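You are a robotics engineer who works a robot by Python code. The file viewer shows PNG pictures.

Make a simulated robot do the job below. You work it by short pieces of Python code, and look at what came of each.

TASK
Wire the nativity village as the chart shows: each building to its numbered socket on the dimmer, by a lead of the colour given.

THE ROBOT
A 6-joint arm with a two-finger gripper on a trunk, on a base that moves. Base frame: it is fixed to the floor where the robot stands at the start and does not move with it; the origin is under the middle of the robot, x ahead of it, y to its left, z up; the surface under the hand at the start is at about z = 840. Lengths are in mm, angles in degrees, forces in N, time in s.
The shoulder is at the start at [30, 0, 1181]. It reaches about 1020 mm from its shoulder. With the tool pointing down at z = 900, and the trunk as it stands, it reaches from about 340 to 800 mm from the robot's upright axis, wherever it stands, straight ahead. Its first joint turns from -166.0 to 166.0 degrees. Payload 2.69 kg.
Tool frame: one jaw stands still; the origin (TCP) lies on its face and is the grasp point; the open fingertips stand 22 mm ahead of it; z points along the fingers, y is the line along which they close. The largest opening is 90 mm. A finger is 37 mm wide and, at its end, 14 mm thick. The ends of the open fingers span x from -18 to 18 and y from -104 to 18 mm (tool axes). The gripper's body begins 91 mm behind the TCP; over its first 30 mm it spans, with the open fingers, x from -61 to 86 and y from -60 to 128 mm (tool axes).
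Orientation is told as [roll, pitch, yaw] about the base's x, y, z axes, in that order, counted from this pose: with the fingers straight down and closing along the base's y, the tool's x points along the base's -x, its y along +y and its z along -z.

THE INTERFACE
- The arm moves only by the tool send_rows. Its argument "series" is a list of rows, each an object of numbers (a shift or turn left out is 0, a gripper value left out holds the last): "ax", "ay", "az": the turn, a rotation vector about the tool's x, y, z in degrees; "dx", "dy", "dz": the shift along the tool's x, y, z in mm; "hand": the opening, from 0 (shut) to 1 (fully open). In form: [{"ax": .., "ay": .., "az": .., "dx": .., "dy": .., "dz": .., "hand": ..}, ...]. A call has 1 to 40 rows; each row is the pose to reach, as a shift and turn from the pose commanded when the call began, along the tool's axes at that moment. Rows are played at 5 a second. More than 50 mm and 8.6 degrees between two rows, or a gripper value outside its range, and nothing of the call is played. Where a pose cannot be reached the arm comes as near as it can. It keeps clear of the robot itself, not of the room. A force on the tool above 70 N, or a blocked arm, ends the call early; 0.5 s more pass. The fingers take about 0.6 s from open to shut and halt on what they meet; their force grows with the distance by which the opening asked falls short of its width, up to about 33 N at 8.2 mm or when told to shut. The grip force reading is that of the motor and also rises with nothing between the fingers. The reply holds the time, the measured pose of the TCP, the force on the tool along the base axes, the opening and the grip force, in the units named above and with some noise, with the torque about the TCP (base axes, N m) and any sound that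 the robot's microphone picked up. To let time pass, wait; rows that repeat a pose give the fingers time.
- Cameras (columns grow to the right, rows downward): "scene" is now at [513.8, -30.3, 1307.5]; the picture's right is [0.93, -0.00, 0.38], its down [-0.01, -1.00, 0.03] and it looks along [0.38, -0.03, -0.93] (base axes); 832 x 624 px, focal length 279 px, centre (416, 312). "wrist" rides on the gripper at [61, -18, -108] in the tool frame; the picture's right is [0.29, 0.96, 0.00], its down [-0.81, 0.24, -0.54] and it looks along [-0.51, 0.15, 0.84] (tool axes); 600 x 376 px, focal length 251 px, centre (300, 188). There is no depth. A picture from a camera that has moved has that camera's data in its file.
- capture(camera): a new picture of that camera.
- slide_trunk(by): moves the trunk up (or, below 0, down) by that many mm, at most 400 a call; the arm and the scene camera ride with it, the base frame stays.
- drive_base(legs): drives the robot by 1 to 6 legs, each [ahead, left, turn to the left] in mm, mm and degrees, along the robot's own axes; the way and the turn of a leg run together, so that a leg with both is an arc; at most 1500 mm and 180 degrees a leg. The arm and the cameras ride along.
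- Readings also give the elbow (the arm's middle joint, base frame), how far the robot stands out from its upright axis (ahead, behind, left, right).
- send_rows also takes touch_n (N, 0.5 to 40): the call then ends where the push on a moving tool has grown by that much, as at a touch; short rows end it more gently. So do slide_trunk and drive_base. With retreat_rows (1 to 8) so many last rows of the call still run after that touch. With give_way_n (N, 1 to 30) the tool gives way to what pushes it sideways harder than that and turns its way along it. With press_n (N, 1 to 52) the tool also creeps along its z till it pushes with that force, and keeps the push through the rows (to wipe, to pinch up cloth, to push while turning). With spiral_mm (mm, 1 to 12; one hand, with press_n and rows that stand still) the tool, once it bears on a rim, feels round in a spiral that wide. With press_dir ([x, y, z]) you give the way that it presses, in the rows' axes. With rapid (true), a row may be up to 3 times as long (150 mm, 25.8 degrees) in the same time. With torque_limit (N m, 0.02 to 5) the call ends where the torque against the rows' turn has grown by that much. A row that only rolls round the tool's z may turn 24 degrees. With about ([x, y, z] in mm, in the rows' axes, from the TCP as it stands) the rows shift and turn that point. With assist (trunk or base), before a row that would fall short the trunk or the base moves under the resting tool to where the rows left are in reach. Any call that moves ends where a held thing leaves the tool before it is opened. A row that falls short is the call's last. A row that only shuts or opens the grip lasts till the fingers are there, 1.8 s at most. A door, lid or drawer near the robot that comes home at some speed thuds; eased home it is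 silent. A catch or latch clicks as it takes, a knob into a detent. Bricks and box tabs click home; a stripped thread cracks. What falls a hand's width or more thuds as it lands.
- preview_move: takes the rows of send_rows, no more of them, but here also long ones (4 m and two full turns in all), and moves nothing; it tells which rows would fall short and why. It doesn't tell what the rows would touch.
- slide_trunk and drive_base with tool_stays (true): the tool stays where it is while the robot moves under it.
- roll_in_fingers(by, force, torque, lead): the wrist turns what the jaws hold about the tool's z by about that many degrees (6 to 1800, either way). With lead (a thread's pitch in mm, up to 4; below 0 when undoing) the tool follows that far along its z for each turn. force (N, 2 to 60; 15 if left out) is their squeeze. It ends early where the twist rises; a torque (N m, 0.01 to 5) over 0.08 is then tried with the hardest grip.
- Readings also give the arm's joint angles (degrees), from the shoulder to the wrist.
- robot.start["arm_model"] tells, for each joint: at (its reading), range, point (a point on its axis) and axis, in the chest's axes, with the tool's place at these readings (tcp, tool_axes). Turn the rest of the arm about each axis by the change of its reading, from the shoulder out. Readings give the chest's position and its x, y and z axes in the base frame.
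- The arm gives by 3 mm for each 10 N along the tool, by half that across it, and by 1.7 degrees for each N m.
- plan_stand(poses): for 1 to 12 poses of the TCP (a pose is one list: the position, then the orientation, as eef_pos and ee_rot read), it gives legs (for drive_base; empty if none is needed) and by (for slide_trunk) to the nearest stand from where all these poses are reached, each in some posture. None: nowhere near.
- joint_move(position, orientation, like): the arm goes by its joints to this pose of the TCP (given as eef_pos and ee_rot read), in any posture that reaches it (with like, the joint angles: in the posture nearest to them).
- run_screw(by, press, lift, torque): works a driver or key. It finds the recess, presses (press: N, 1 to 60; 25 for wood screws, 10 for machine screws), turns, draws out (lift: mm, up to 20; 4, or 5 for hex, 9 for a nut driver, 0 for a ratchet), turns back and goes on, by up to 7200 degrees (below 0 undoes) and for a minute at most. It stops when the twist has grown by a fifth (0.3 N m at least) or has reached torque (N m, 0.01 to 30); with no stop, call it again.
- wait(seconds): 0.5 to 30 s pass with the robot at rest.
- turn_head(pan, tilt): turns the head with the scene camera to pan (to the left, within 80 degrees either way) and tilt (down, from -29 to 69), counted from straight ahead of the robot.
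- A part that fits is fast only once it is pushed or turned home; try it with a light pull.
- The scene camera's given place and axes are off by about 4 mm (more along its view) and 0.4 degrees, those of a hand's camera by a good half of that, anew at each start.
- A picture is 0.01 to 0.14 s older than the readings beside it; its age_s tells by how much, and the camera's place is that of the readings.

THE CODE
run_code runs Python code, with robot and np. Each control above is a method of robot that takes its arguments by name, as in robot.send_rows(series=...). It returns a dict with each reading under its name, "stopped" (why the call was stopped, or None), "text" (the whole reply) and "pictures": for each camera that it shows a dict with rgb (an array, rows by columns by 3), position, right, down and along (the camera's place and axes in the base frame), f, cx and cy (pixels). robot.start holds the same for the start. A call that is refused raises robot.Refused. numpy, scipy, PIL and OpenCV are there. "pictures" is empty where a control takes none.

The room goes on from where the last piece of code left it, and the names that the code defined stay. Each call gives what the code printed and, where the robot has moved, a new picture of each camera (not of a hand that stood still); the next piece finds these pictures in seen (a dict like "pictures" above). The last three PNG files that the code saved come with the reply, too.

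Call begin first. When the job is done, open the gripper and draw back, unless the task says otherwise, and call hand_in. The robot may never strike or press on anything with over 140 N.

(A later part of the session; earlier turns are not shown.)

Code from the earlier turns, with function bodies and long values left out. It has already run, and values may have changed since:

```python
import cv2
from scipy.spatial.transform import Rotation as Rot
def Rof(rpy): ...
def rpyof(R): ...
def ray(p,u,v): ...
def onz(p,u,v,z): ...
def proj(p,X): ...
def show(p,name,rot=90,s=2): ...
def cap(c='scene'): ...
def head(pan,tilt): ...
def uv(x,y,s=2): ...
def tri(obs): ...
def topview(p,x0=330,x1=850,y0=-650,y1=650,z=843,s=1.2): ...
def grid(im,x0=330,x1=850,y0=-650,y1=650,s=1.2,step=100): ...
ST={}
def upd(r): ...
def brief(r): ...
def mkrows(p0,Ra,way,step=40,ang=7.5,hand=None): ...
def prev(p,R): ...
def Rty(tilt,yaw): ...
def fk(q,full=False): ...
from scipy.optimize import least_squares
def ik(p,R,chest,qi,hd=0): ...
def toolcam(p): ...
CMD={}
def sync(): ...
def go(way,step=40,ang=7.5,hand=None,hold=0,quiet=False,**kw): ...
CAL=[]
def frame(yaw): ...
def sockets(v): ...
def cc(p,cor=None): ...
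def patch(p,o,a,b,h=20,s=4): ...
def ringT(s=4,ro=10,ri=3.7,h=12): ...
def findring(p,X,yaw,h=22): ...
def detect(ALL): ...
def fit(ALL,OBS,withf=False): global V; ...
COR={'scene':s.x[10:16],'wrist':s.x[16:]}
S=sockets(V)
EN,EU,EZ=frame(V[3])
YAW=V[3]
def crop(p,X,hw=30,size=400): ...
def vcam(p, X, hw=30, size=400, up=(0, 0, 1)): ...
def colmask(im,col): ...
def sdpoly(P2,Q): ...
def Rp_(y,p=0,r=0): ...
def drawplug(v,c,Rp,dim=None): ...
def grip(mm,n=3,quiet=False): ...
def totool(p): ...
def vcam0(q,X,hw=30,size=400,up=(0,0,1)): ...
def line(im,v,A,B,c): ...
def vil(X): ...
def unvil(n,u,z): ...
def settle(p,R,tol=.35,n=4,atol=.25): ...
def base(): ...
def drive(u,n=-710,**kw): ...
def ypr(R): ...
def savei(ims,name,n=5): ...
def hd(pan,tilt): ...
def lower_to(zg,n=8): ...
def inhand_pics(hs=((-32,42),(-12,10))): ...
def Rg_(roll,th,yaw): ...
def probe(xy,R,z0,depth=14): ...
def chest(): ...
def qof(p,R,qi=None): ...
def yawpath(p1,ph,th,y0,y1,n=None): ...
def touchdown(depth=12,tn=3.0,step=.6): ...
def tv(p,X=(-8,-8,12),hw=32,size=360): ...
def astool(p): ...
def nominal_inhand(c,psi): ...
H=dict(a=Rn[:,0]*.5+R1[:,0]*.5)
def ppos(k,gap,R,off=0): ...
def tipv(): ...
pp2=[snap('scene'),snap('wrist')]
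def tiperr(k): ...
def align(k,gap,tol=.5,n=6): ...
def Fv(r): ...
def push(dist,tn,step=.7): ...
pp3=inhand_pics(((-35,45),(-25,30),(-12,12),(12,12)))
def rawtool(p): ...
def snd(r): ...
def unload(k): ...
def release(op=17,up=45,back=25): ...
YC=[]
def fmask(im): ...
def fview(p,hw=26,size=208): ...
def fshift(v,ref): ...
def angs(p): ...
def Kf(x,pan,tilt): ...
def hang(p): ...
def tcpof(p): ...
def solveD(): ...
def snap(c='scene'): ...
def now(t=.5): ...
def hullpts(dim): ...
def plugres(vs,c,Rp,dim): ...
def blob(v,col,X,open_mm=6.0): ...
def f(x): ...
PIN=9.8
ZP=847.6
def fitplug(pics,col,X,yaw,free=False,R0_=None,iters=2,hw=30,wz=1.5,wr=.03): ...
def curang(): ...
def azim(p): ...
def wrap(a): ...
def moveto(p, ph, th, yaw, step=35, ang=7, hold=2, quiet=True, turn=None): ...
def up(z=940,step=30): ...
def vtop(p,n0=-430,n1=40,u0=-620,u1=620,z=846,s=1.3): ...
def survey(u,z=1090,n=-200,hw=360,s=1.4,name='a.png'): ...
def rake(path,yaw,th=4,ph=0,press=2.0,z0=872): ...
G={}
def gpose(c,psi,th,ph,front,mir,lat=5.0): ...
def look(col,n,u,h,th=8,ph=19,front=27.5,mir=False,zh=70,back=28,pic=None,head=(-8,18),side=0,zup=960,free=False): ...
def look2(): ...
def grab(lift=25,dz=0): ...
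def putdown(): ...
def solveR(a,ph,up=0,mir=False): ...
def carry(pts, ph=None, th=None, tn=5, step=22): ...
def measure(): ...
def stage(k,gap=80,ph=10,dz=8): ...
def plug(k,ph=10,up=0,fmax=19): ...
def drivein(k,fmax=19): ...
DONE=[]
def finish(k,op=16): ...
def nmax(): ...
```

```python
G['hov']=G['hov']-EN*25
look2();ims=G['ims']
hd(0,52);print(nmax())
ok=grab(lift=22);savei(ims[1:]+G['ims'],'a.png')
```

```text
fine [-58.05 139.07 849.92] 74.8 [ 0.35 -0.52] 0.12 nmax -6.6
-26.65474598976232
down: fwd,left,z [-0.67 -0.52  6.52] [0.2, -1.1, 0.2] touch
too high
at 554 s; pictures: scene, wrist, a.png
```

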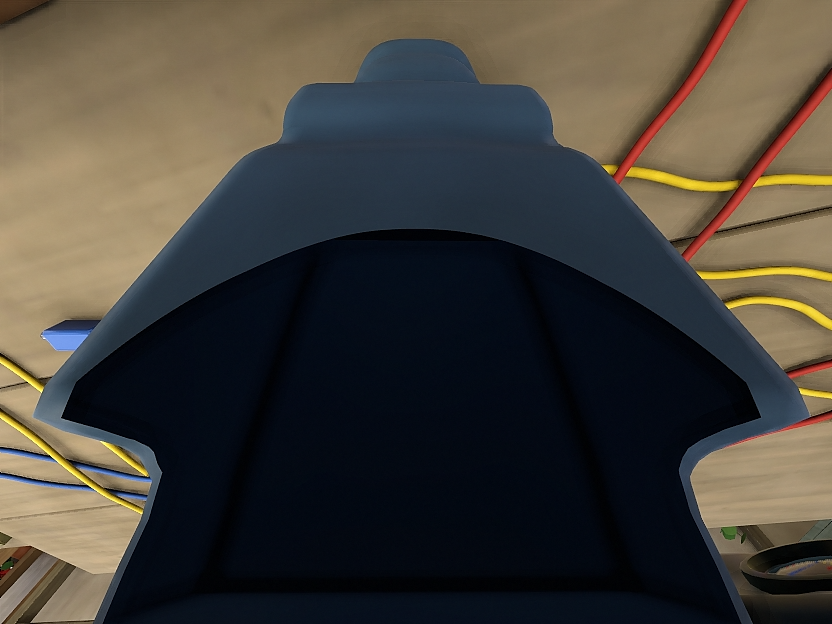

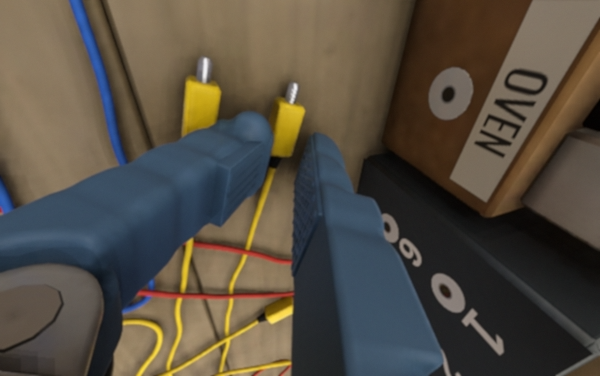

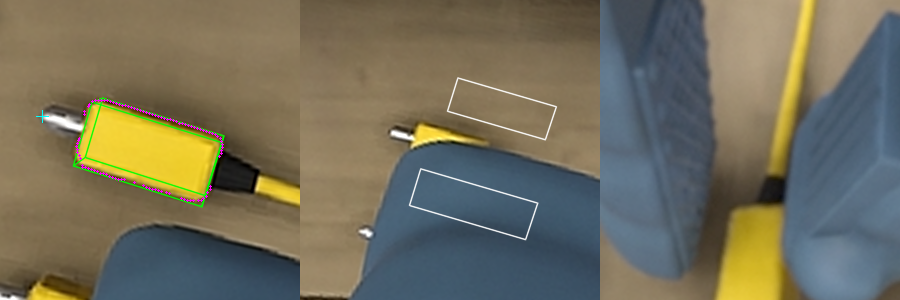

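```python
pairs=[(o[1],o[2]) for o in YC]+[(pp3[3],pp3[4]),(pp2[0],pp2[1])]+[(CAL[4*i+1],CAL[4*i]) for i in range(6)]
now();wnow=snap('wrist');pairs.append((ST['pic'],wnow))
Bw=Rot.from_matrix(np.mean([rawtool(w_)[1] for _,w_ in pairs],0)).as_matrix()
def wcam(w_,x,tp=None,tR=None):
    tp=w_['tp'] if tp is None else tp;tR=w_['tR'] if tR is None else tR
    B=tR@Bw@Rot.from_rotvec(np.radians(x[3:6])).as_matrix();q=dict(w_);q['position']=tp+tR@x[:3];q['right'],q['down'],q['along']=B.T;q['done']=True;return q
WX=np.r_[np.array([60.4,-18.3,-108])+Bw@COR['wrist'][:3],COR['wrist'][3:]];WO=[]
for s_,w_ in pairs:
    tp,tR=tcpof(s_),s_['tR'];q=wcam(w_,WX,tp,tR);l=[]
    for k,X in S.items():
        if np.linalg.norm(X-q['position'])>420: continue
        fr=findring(q,X,YAW)
        if fr and fr[1]>.78: l.append((X,proj(q,fr[0])))
    if l: WO.append((w_,tp,tR,np.array([a for a,_ in l]),np.array([b for _,b in l])))
s=least_squares(lambda x:np.concatenate([(proj(wcam(w_,x,tp,tR),X)-q).ravel() for w_,tp,tR,X,q in WO]),WX,loss='soft_l1',f_scale=.3)
print(WX,s.x,np.std(s.fun),[len(o[3]) for o in WO]);WX=s.x
def totool(p):
    if p['cam']=='wrist': return wcam(p,WX,np.zeros(3),np.eye(3))
    q=cc(p);R=p['tR'];o=dict(q);o['position']=R.T@(q['position']-p['tp'])
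    for k in('right','down','along'): o[k]=R.T@q[k]
    return o
wq=wcam(wnow,WX)
X,Rb,e,ims=fitplug([wq],'Y',G['X'],G['psi'],wz=10);print(vil(X),ypr(Rb)[0]-YAW,'tool',ST['R'].T@(X-ST['p']),ST['R'].T@(G['X']-ST['p']))
ims.append(drawplug(vcam0(wq,G['X'],30,300,up=EN+EZ*.3),G['X'],G['Rb']));savei(ims,'a.png')
```

```text
[  60.17  -18.91 -105.03   -0.37   -0.06    0.12] [  57.94  -17.28 -105.63   -0.01   -0.1     0.17] 0.5034204005203017 [1, 2, 1, 2, 1, 7, 7, 10, 10, 10, 10, 5, 7, 3]
[-57.69 138.78 847.61] 72.01710644627906 tool [ 14.22 -12.94  19.14] [ 14.47 -12.51  16.83]
at 555 s; pictures: scene, wrist, a.png
```

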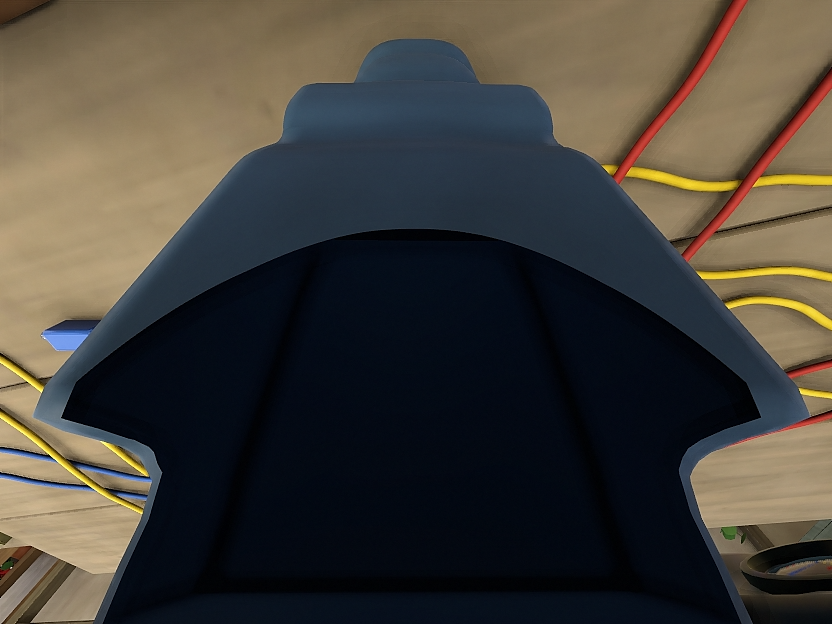

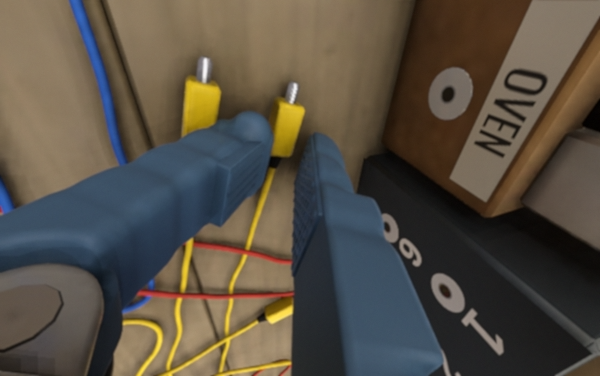

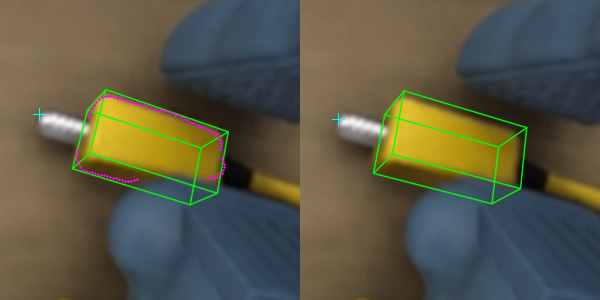

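```python
def gpose(c,psi,th,ph,front,mir,lat=None):
    lat=4.2-(ph-19)*.3-(8-abs(th))*.08 if lat is None else lat
    f,l,_=frame(psi);p=np.array(c,float)+f*(13-front)+l*(-lat if mir else lat);p[2]=862.0+15*abs(np.sin(np.radians(th)))+max(0,ph-19)*.35
    return p,(ph,-th if mir else th,psi+180*mir)
G['X'][2]=ZP;G['X'][:2]=(G['X'][:2]+X[:2])/2;G['psi']=YAW+74
G['g'],G['a']=gpose(G['X'],G['psi'],2,21,27.5,True)
sync();ok=grab(lift=22)
```

```text
down: fwd,left,z [-0.38  0.18 -0.06] [1.1, 0.5, 0.8] touch
opening 11.3 32.8 [0.5, -0.2, -0.4]
at 568 s; pictures: scene, wrist, a.png
```

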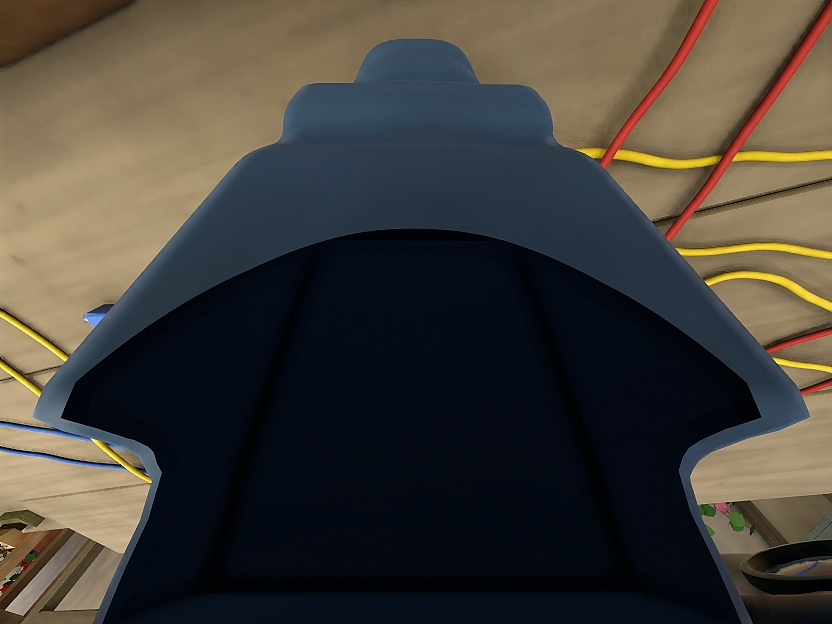

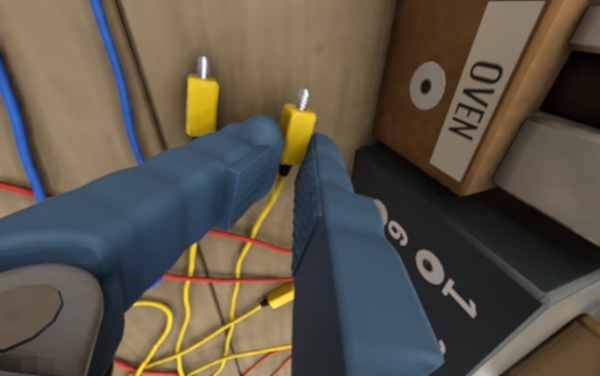

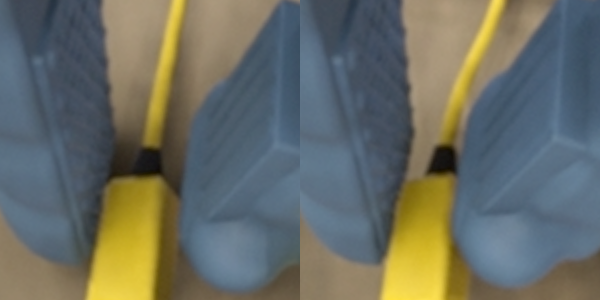

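```python
if carry([(-85,125,890,55),(-100,80,892,20)],ph=15): stage('7')
print(ST['r']['joint angles'])
```

```text
in hand [14.87 -7.79 12.53] nominal [13.98 -7.2  13.84] rel [0.8  1.47 0.17] tip [37.72 -8.66 13.81] 0.09
[25.9, 36.7, 0.0, 85.1, -10.6, 51.9, 160.6]
at 580 s; pictures: scene, wrist, a.png
```

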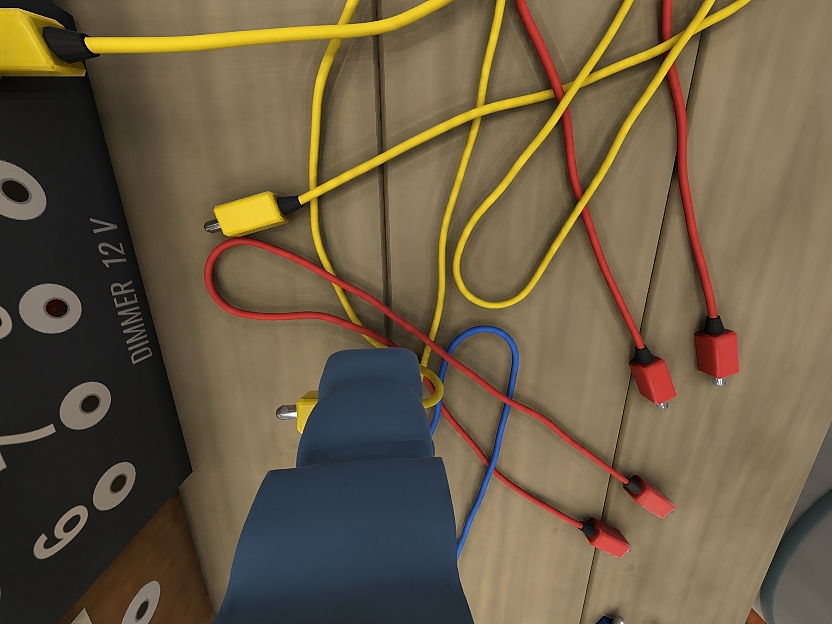

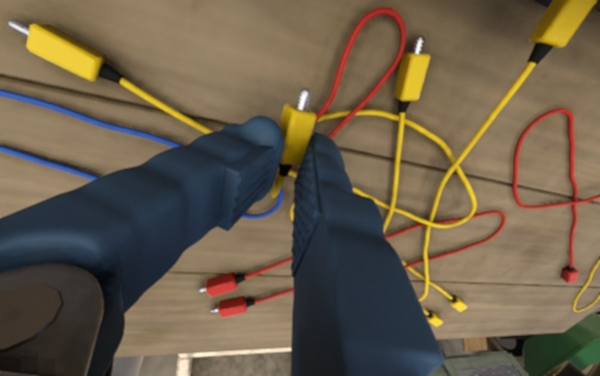

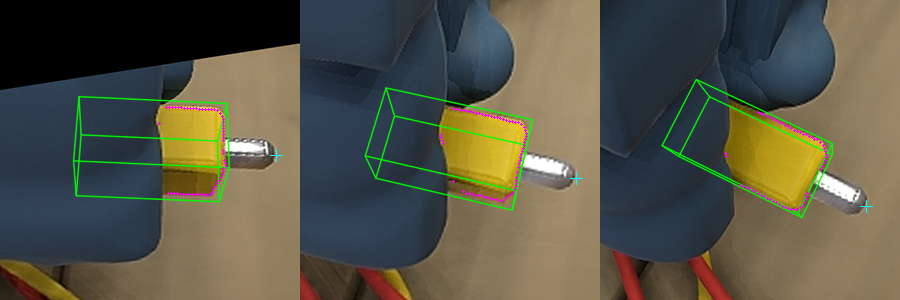

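```python
hd(-15,22)
if plug('7',ph=8): finish('7')
```

```text
lean,yaw [ -2.97 171.53]
ring (array([-0.  ,  0.16, -0.1 ]), 0.84) hand ahead of plug face 54.8
aligned [-3.19  0.18 -0.32]
-1.7/-0 0.7/-2 1.6/-2 2.2/-4 3.1/-5 4.2/-6 5.3/-10 7.0/-7 8.2/-9 10.0/-8['heard: snap'] 9.8/-10 9.5/-13
end [9.53 0.34 0.32] [-12.89  -0.11   2.6 ] SNAP 11.3
unloaded [9.41 0.37 0.36] [-4.42  0.65 -1.2 ]
([], array([ 1.54, -0.21, -0.1 ]))
at 616 s; pictures: scene, wrist, a.png
```

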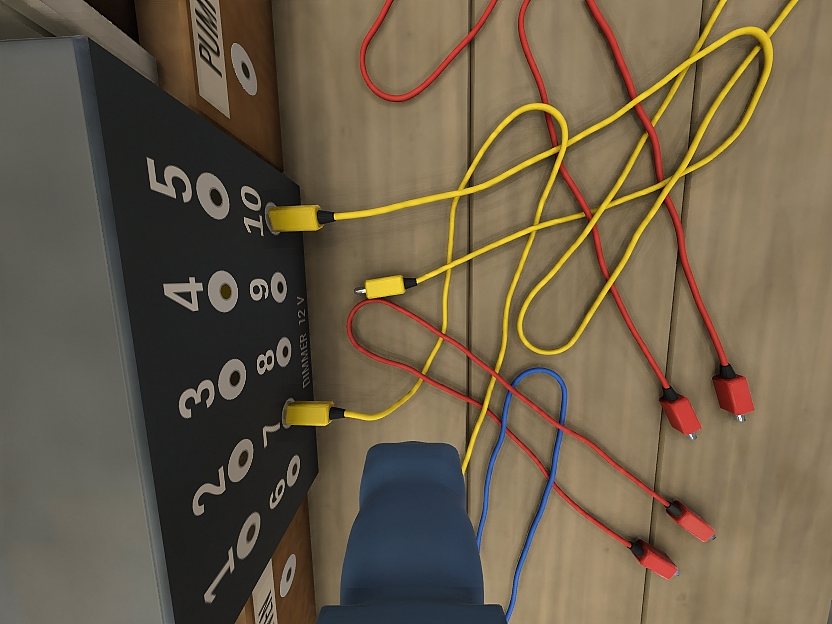

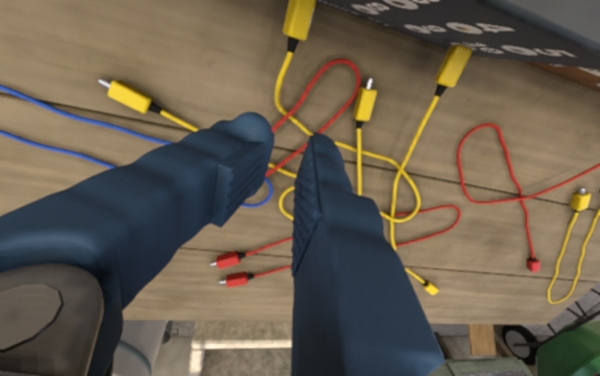

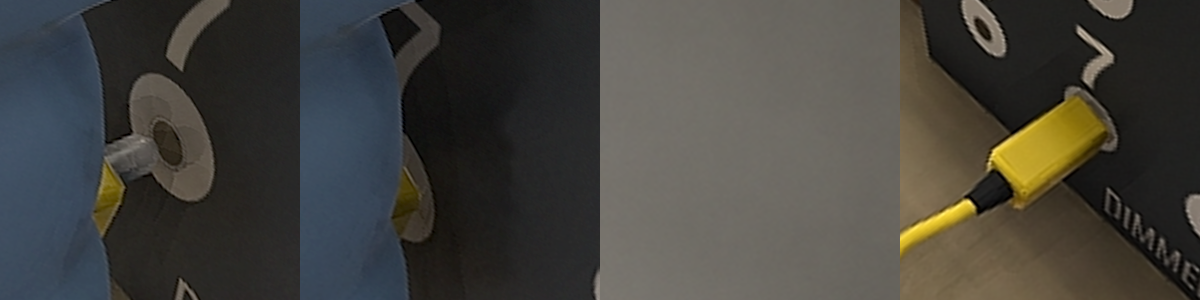

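```python
survey(290,z=1020,n=-170,name=None)
look('B',-93,318,78,th=0,ph=20,front=15,mir=True,zup=1020,back=0,head=(-8,30),side=-25)
look2();ims=G['ims'];hd(0,50);print(nmax()+25)
if nmax()+25<5 and grab(lift=6):
    ims=ims[1:]+G['ims']
    carry([(-92,290,853,70),(-90,262,853,62)]);putdown()
    survey(230,z=1020,n=-150,name=None)
savei(ims,'a.png')
```

```text
coarse [-94.83 315.87 847.63] 76.8 0.09
nmax up -46.6 [1.6, 13.7, 0.0, 104.4, -6.3, 42.3, 105.9]
fine [-95.39 315.89 849.83] 76.8 [ 2.44 -2.99] 0.23 nmax -44.6
-29.6223537257232
down: fwd,left,z [1.69 1.91 3.52] [1.4, 0.7, 1.9] touch
too high
at 645 s; pictures: scene, wrist, a.png
```

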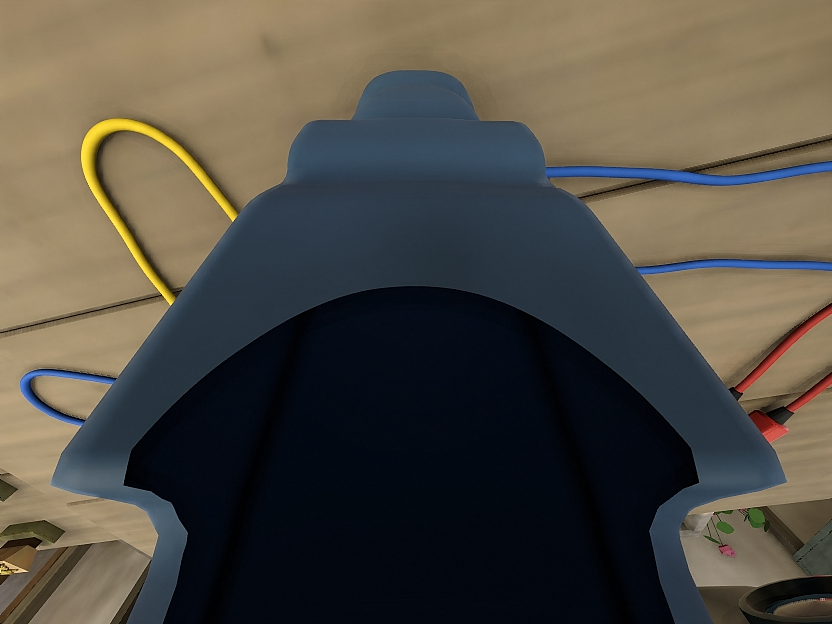

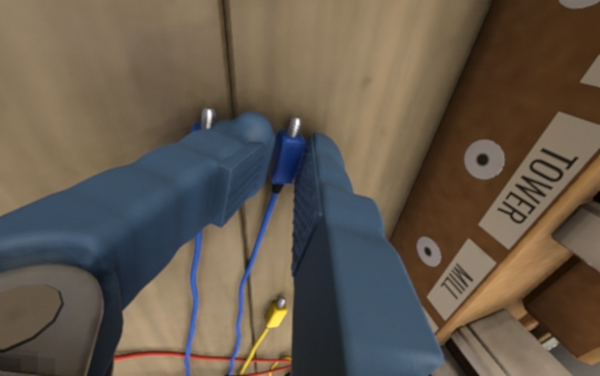

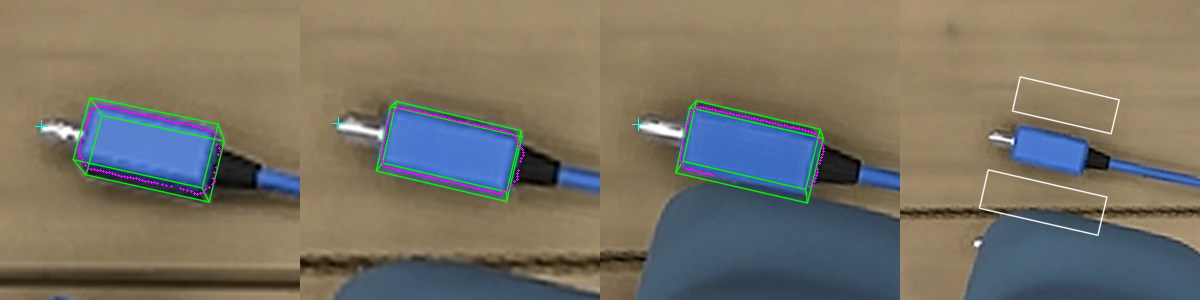

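```python
def grab(lift=25,dz=0,again=False):
    g=G['g'];R=Rg_(*G['a']);f,l,_=frame(G['psi'])
    if not again:
        go([(g+EZ*26,R)],step=20,hold=1,quiet=True,touch_n=6)
        for i in range(4):
            now();e=g+EZ*(26 if i==0 else 19)-ST['p']
            if i>0 and abs(e@l)<.8 and abs(e@f)<1.2: break
            a=Rot.from_matrix(R@ST['R'].T).as_rotvec()*.7
            go([(CMD['p']+e*(1 if i==0 else .7)-(EZ*7 if i==0 else 0),Rot.from_rotvec(a).as_matrix()@CMD['R'])],hold=1,quiet=True)
        r=go([(CMD['p']-EZ*10,CMD['R'])],step=4,hold=1,quiet=True,touch_n=4)
    for t in range(3):
        now();e=g-ST['p'];e[2]=0
        if np.linalg.norm(e)>.8 or t or again: go([(CMD['p']+e*.8+EZ*(2.5 if t or again else 0),CMD['R'])],hold=1,quiet=True)
        st,_,F=touchdown(13,3.0);e=ST['p']-g
        print('down: fwd,left,z',np.array([e@f,e@l,e[2]]),F,'touch' if st else 'NO TOUCH')
        if e[2]<1.2+dz and e@f<2.2: break
    G['ims']=[tv(snap('wrist'),size=300)]
    if e[2]>1.8+dz: print('too high');savei(G['ims'],'a.png');return False
    r=grip(0,4,quiet=True);now();G['zdown']=ST['p'][2]
    Xc=np.r_[G['X'][:2],ZP+1]
    G['cn']=ST['R'].T@(Xc-ST['p']);G['Rn']=ST['R'].T@Rp_(G['psi']);G['cn']+=(-7.3-G['cn'][1])*G['Rn'][:,1]/G['Rn'][1,1]
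    if lift: r=go([(CMD['p']+EZ*lift,CMD['R'])],step=8,hold=2,quiet=True)
    r=now();print('opening',r['opening'],r['finger_force'],r['force'])
    G['ims'].append(tv(snap('wrist'),size=300));savei(G['ims'],'a.png')
    return 8.5<r['opening']<13.5
if grab(lift=6,again=True,dz=.5):
    carry([(-92,290,854,70),(-90,262,854,62)]);putdown()
    survey(230,z=1020,n=-150,name=None)
```

```text
down: fwd,left,z [ 0.81  0.13 -0.13] [0.5, -0.3, 1.0] touch
opening 12.0 33.0 [-0.1, -0.1, -0.7]
put -0.08225573009519849 [0.4, -1.2, 0.1]
at 672 s; pictures: scene, wrist, a.png
```

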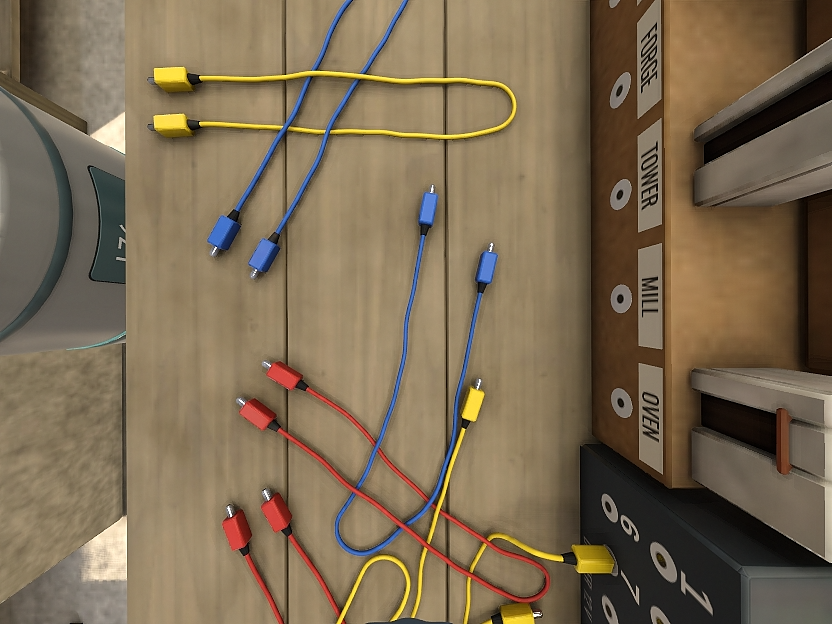

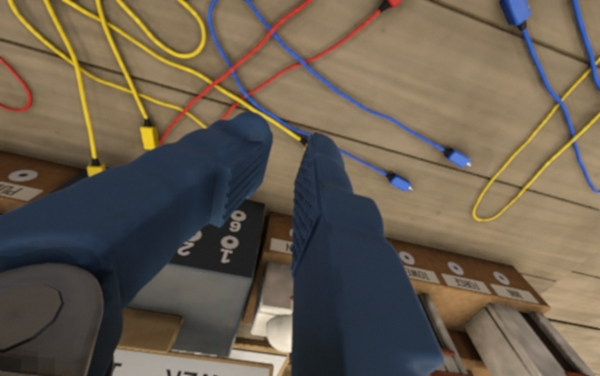

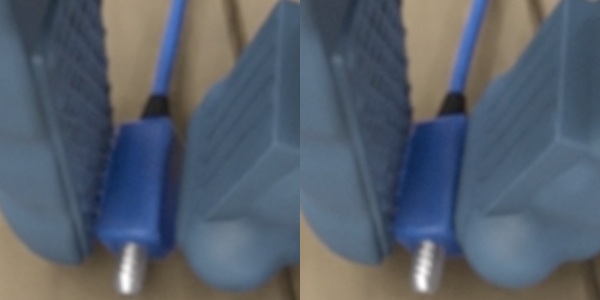

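```python
drive(70);now();sync()
look('B',-85,268,78,th=9,zup=1020,side=-10);look2();ims=G['ims'][2:]
hd(5,25)
if grab(lift=30):
    ims+=G['ims'][1:]
    if carry([(-120,210,900,70),(-145,70,915,35),(-145,-80,915,-15),(-160,-250,905,-30),(-130,-190,900,-5)],ph=12): stage('PUMP');ims+=G['ims']
savei(ims,'a.png',6)
```

```text
base [91.5, 77.8, -7.5] [-714.   74.    0.] t=674.1 pos=[617.3, -227.7, 1020.6] rot=[0.0, 0.2, -8.4] F=[-0.5, -0.5, 0.1] open=16.7 grip=0.0 q=[23.7, 25.5, 0.0, 84.5, 0.0, 70.1, -23.0] stop=None
coarse [-85.13 269.11 847.6 ] 76.3 0.08
nmax up 6.6 [-9.5, 36.3, 0.0, 69.1, 15.3, 89.1, -71.0]
fine [-85.18 269.03 847.72] 76.2 [ 1.09 -9.46] 0.11 nmax 5.6
down: fwd,left,z [-1.67 -1.46 -0.39] [-0.4, 0.8, 1.8] touch
opening 10.4 33.1 [0.7, 0.2, 0.1]
in hand [-13.39  -7.2   14.54] nominal [-13.74  -7.3   15.63] rel [-0.36  4.83 -2.47] tip [-35.62  -9.15  19.66] 0.08
at 735 s; pictures: scene, wrist, a.png
```

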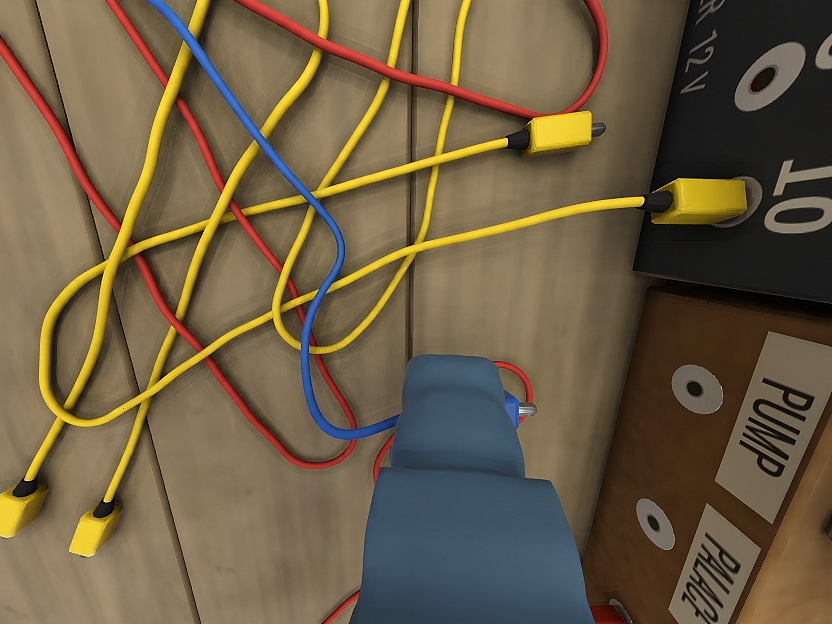

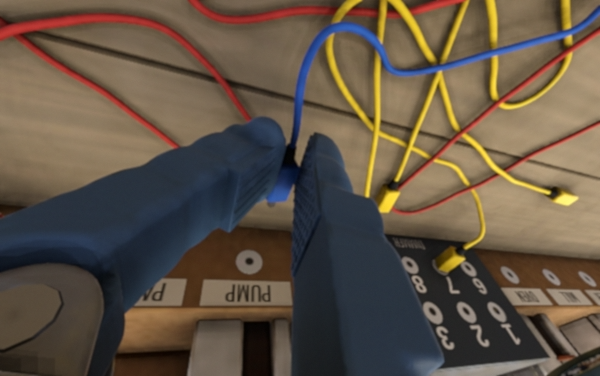

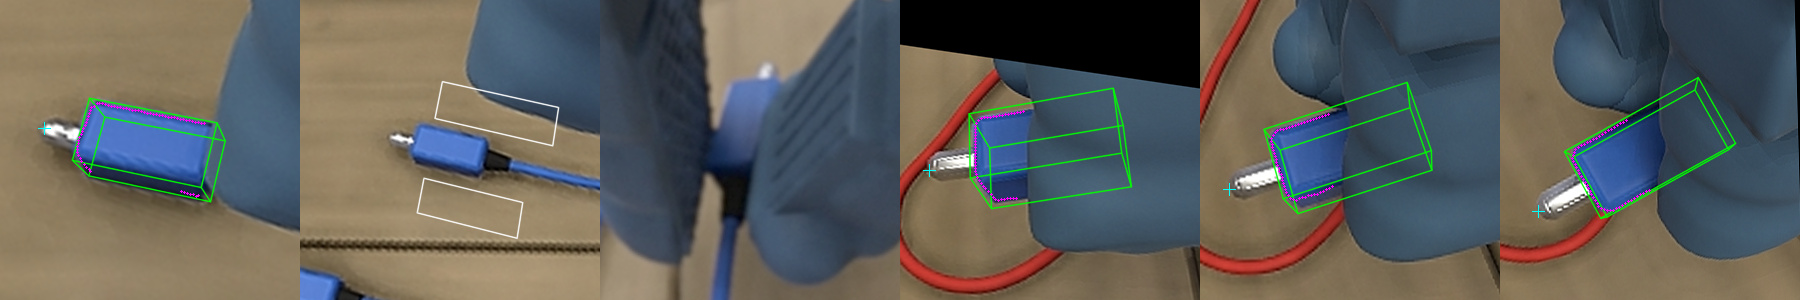

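```python
def fitin():
    pp=H['pp']
    c,R,e,ims=fitplug([astool(q) for q in pp],G['col'],G['cn'],0,free=True,R0_=G['Rn'],hw=27,wr=.15)
    H['a']=R[:,0]*.6+G['Rn'][:,0]*.4;H['a']/=np.linalg.norm(H['a']);H['tip']=c+R[:,0]*(13.1+PIN);H['c']=c;H['R']=R
    print('in hand',c,'nominal',G['cn'],'rel',ypr(G['Rn'].T@R),'tip',H['tip'],round(e,2));showpin()
def showpin():
    b=H['tip']-H['a']*3.1;ims=[];H['vv']=[]
    for q in H['pp']:
        v=vcam0(astool(q),b,12,240,up=(0,0,-1.));im=(255*(v['rgb']/255.)**.8).astype('u1');H['vv'].append(v)
        cv2.circle(im,(120,120),28,(0,255,0),1,cv2.LINE_AA);line(im,v,b-H['a']*3,b-H['a']*7,(0,255,0));ims.append(im)
    G['ims']=ims;savei(ims,'a.png')
def setpin(obs):
    b,e=tri([(H['vv'][i],q) for i,q in obs.items()]);print('ball moved by',b-(H['tip']-H['a']*3.1),e);H['tip']=b+H['a']*3.1;showpin()
def measure():
    now();sg=-1 if G['mir'] else 1;pp=[]
    for h in ((-12,10),(-24,28),(-33,44)):
        hd(sg*h[0],h[1]);pp.append(snap())
    hd(sg*5,25);pp.append(snap('wrist'));H['pp']=pp;fitin()
H['pp']=H['pp'][:3]+[snap('wrist')];fitin()
```

```text
in hand [-13.55  -7.7   15.01] nominal [-13.74  -7.3   15.63] rel [ 1.05  2.23 -2.37] tip [-36.    -8.79  19.35] 0.11
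at 735 s; pictures: a.png
```

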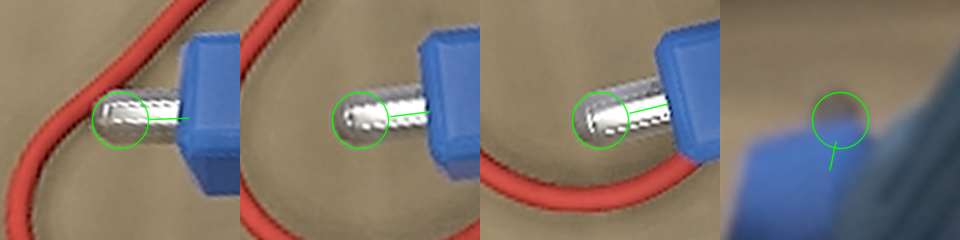

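```python
hd(15,22)
if plug('PUMP',ph=12):
    finish('PUMP');ims=G['ims'];survey(100,z=1050,n=-170,hw=330,name='b.png')
```

```text
lean,yaw [10.33 -6.48]
ring (array([ 0.  , -0.05, -0.28]), 0.82) hand ahead of plug face 0.5
aligned [-4.67  0.1   0.14]
-3.7/-0 -2.0/0 -0.7/0 0.4/-0 1.1/-0 2.5/-4 3.7/-5 4.5/-7 4.6/-7 5.8/-11 7.7/-9 8.6/-8['heard: snap'] 9.6/-14
end [ 9.59 -0.    0.76] [-14.39   4.63   2.  ] SNAP 9.7
unloaded [10.02  0.06  0.98] [-2.16 -0.47 -0.5 ]
([], array([-0.11,  0.89, -0.7 ]))
at 775 s; pictures: scene, wrist, a.png, b.png
```

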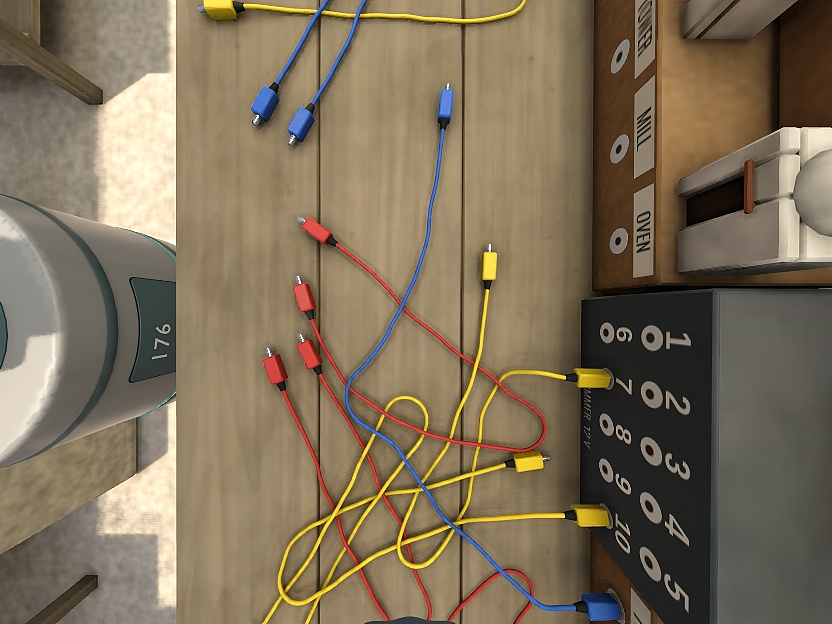

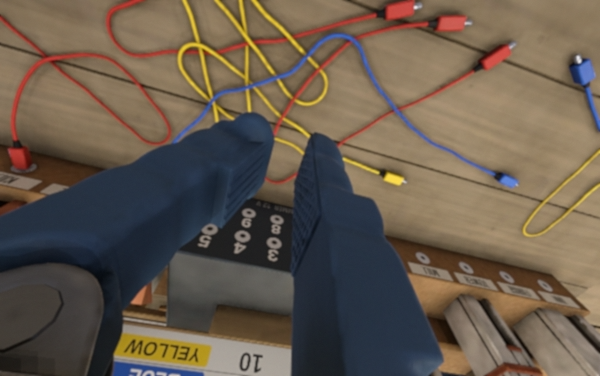

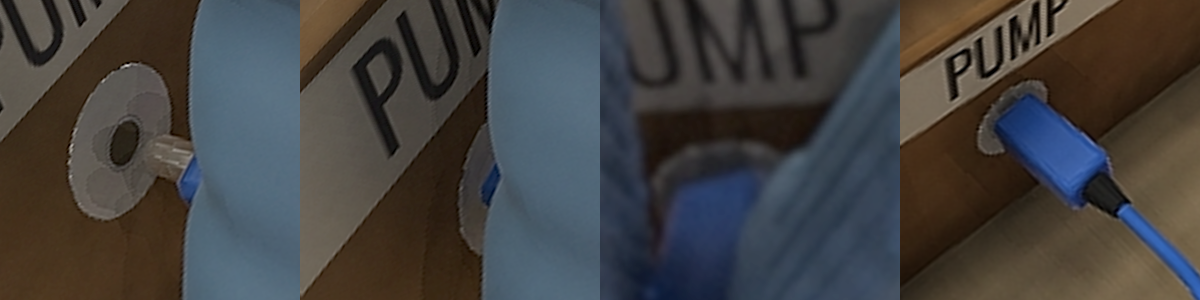

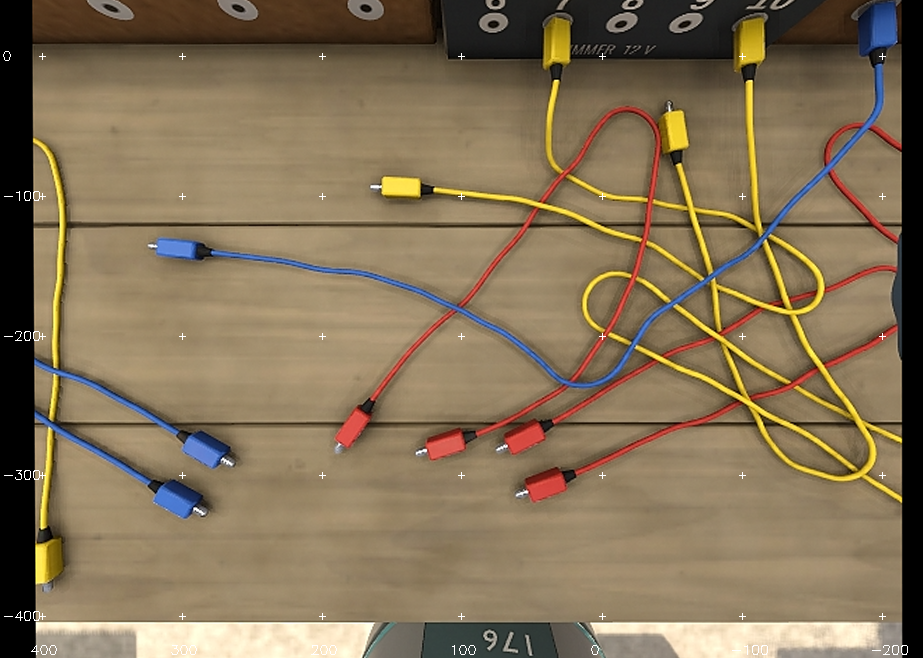

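```python
look('B',-138,303,84,th=8,zup=1000);look2();ims=G['ims'][2:]
hd(5,25)
if grab(lift=30):
    if carry([(-130,240,895,65),(-140,140,905,25),(-150,70,900,-10)],ph=12): stage('6');ims+=G['ims']
savei(ims[:2],'b.png');savei(ims[2:],'a.png')
```

```text
coarse [-138.1   300.62  847.54] 84.2 0.11
nmax up -18.2 [-14.4, 32.5, 0.0, 70.7, 13.5, 92.3, -73.1]
fine [-138.22  299.01  848.72] 83.3 [ 4.23 -3.29] 0.14 nmax -21.2
down: fwd,left,z [ 0.33 -0.69 -0.87] [-1.0, 0.5, 1.2] touch
opening 10.9 32.3 [-0.6, -0.4, -0.7]
in hand [-12.27  -7.82  14.42] nominal [-11.55  -7.3   14.81] rel [  1.3    1.1  -12.45] tip [-34.87  -8.58  18.03] 0.12
at 823 s; pictures: scene, wrist, b.png, a.png
```

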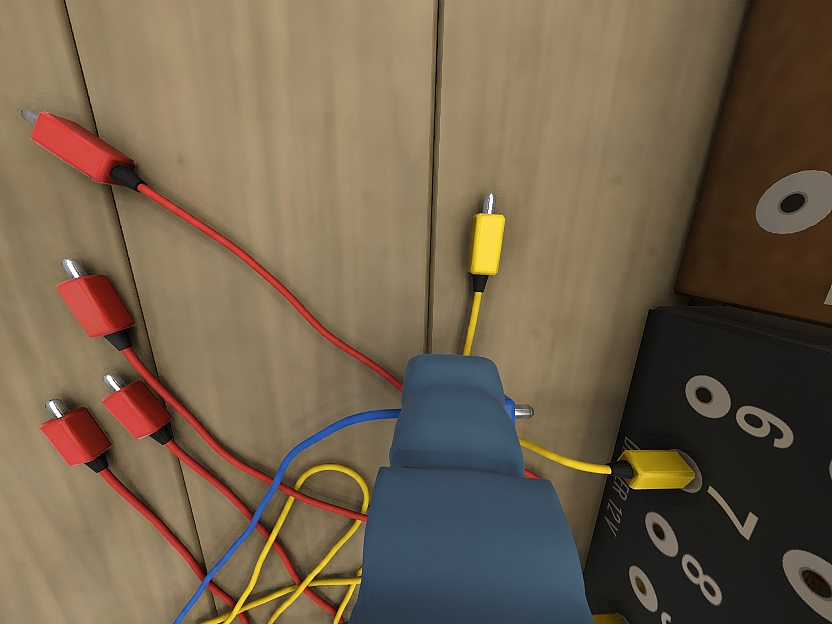

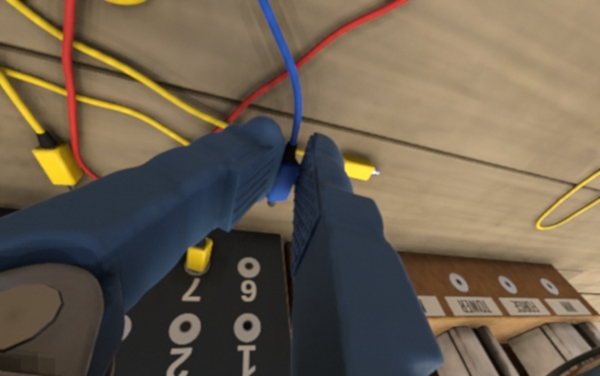

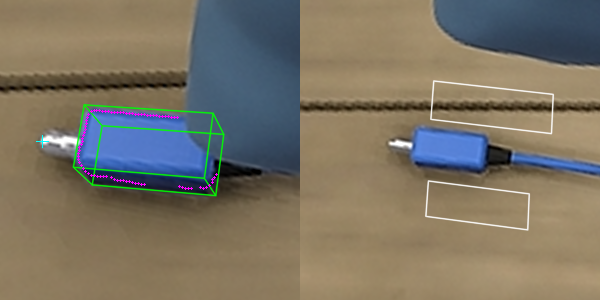

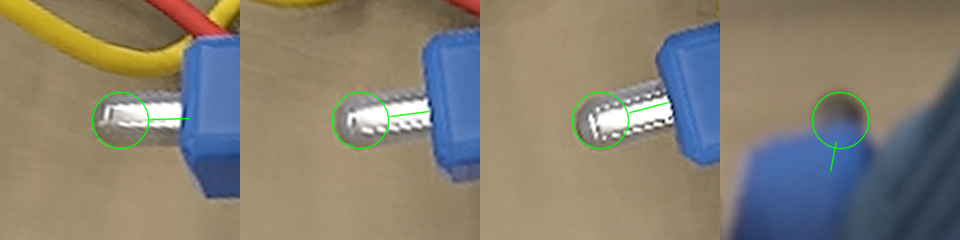

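```python
hd(12,22)
if plug('6',ph=3):
    finish('6',op=15);survey(60,z=1050,n=-170,hw=330,name='b.png')
```

```text
lean,yaw [ 8.6  -5.39]
ring (array([ 0.  , -0.37, -0.05]), 0.82) hand ahead of plug face 3.2
aligned [-3.82 -0.32  0.17]
-2.8/-1 -1.4/1 1.1/0 2.1/-1 2.5/-3 4.1/-5 4.5/-6 5.4/-7 5.7/-9 8.2/-8 9.7/-7['heard: snap'] 10.6/-9 10.0/-15
end [10.04  0.55 -0.08] [-14.82  -0.76   3.9 ] SNAP 10.9
unloaded [10.43  0.29  0.22] [-2.86 -0.46 -3.2 ]
([], array([-0.84,  0.3 ,  0.1 ]))
at 861 s; pictures: scene, wrist, a.png, b.png
```

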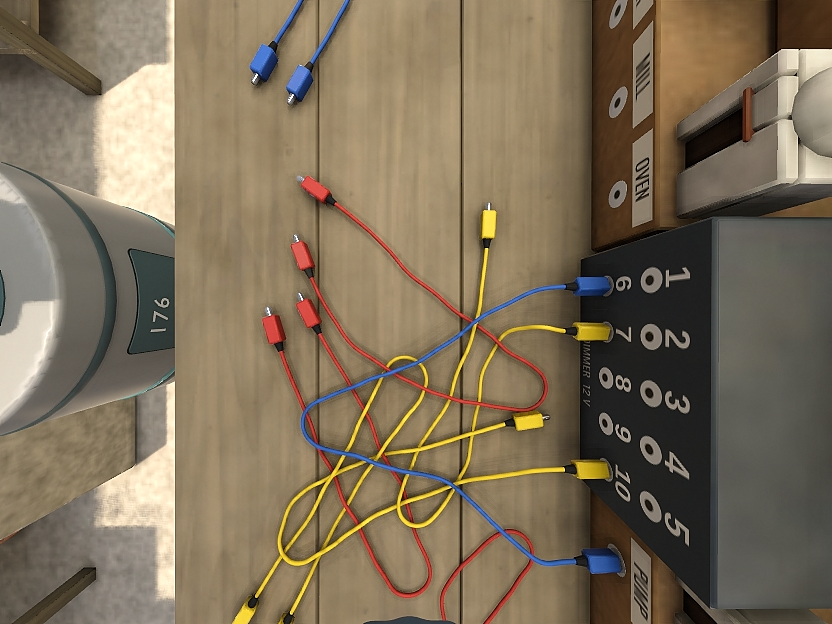

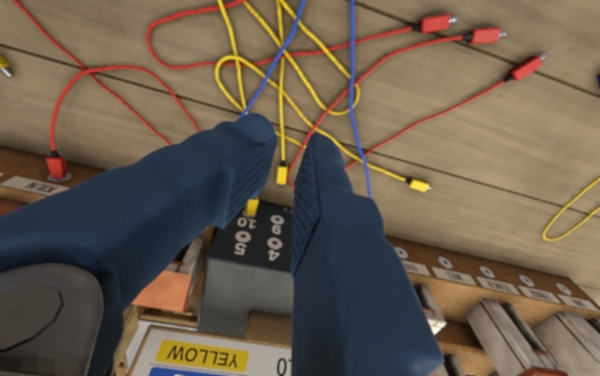

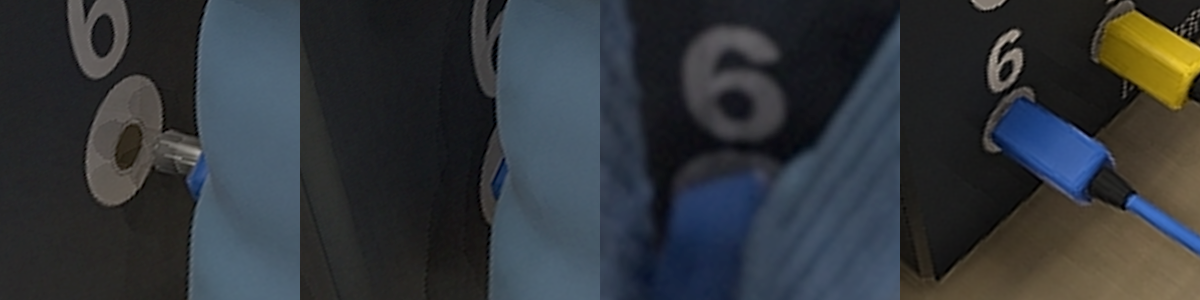

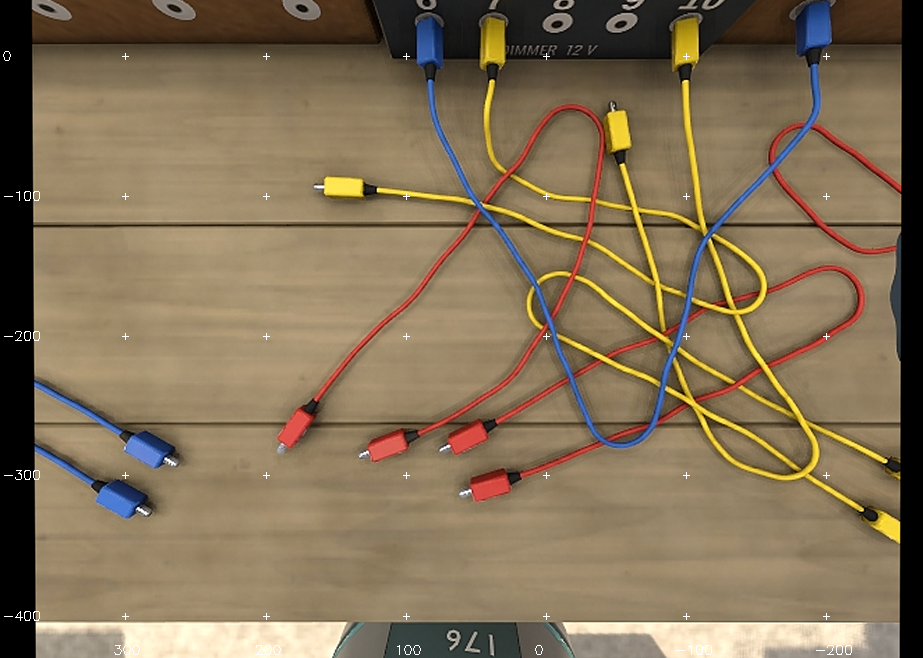

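```python
look('R',-278,110,103,th=3,front=18);look2();ims=G['ims'][2:]
if grab(lift=8):
    carry([(-315,160,858,118),(-335,205,858,112)]);putdown()
    survey(60,z=1050,n=-170,hw=330,name='b.png')
savei(ims+G['ims'],'a.png')
```

```text
coarse [-277.12  111.96  847.69] 110.1 0.07
nmax up -139.2 [-3.3, 13.1, 0.0, 100.2, -3.0, 86.2, -107.1]
fine [-276.63  111.75  848.95] 111.5 [3.66 1.77] 0.15 nmax -139.2
down: fwd,left,z [-1.43 -0.39  0.1 ] [0.2, 0.9, 1.6] touch
opening 10.9 33.0 [-0.4, 0.5, -0.5]
put -0.07584998584445657 [0.2, -0.1, 0.6]
at 908 s; pictures: scene, wrist, b.png, a.png
```

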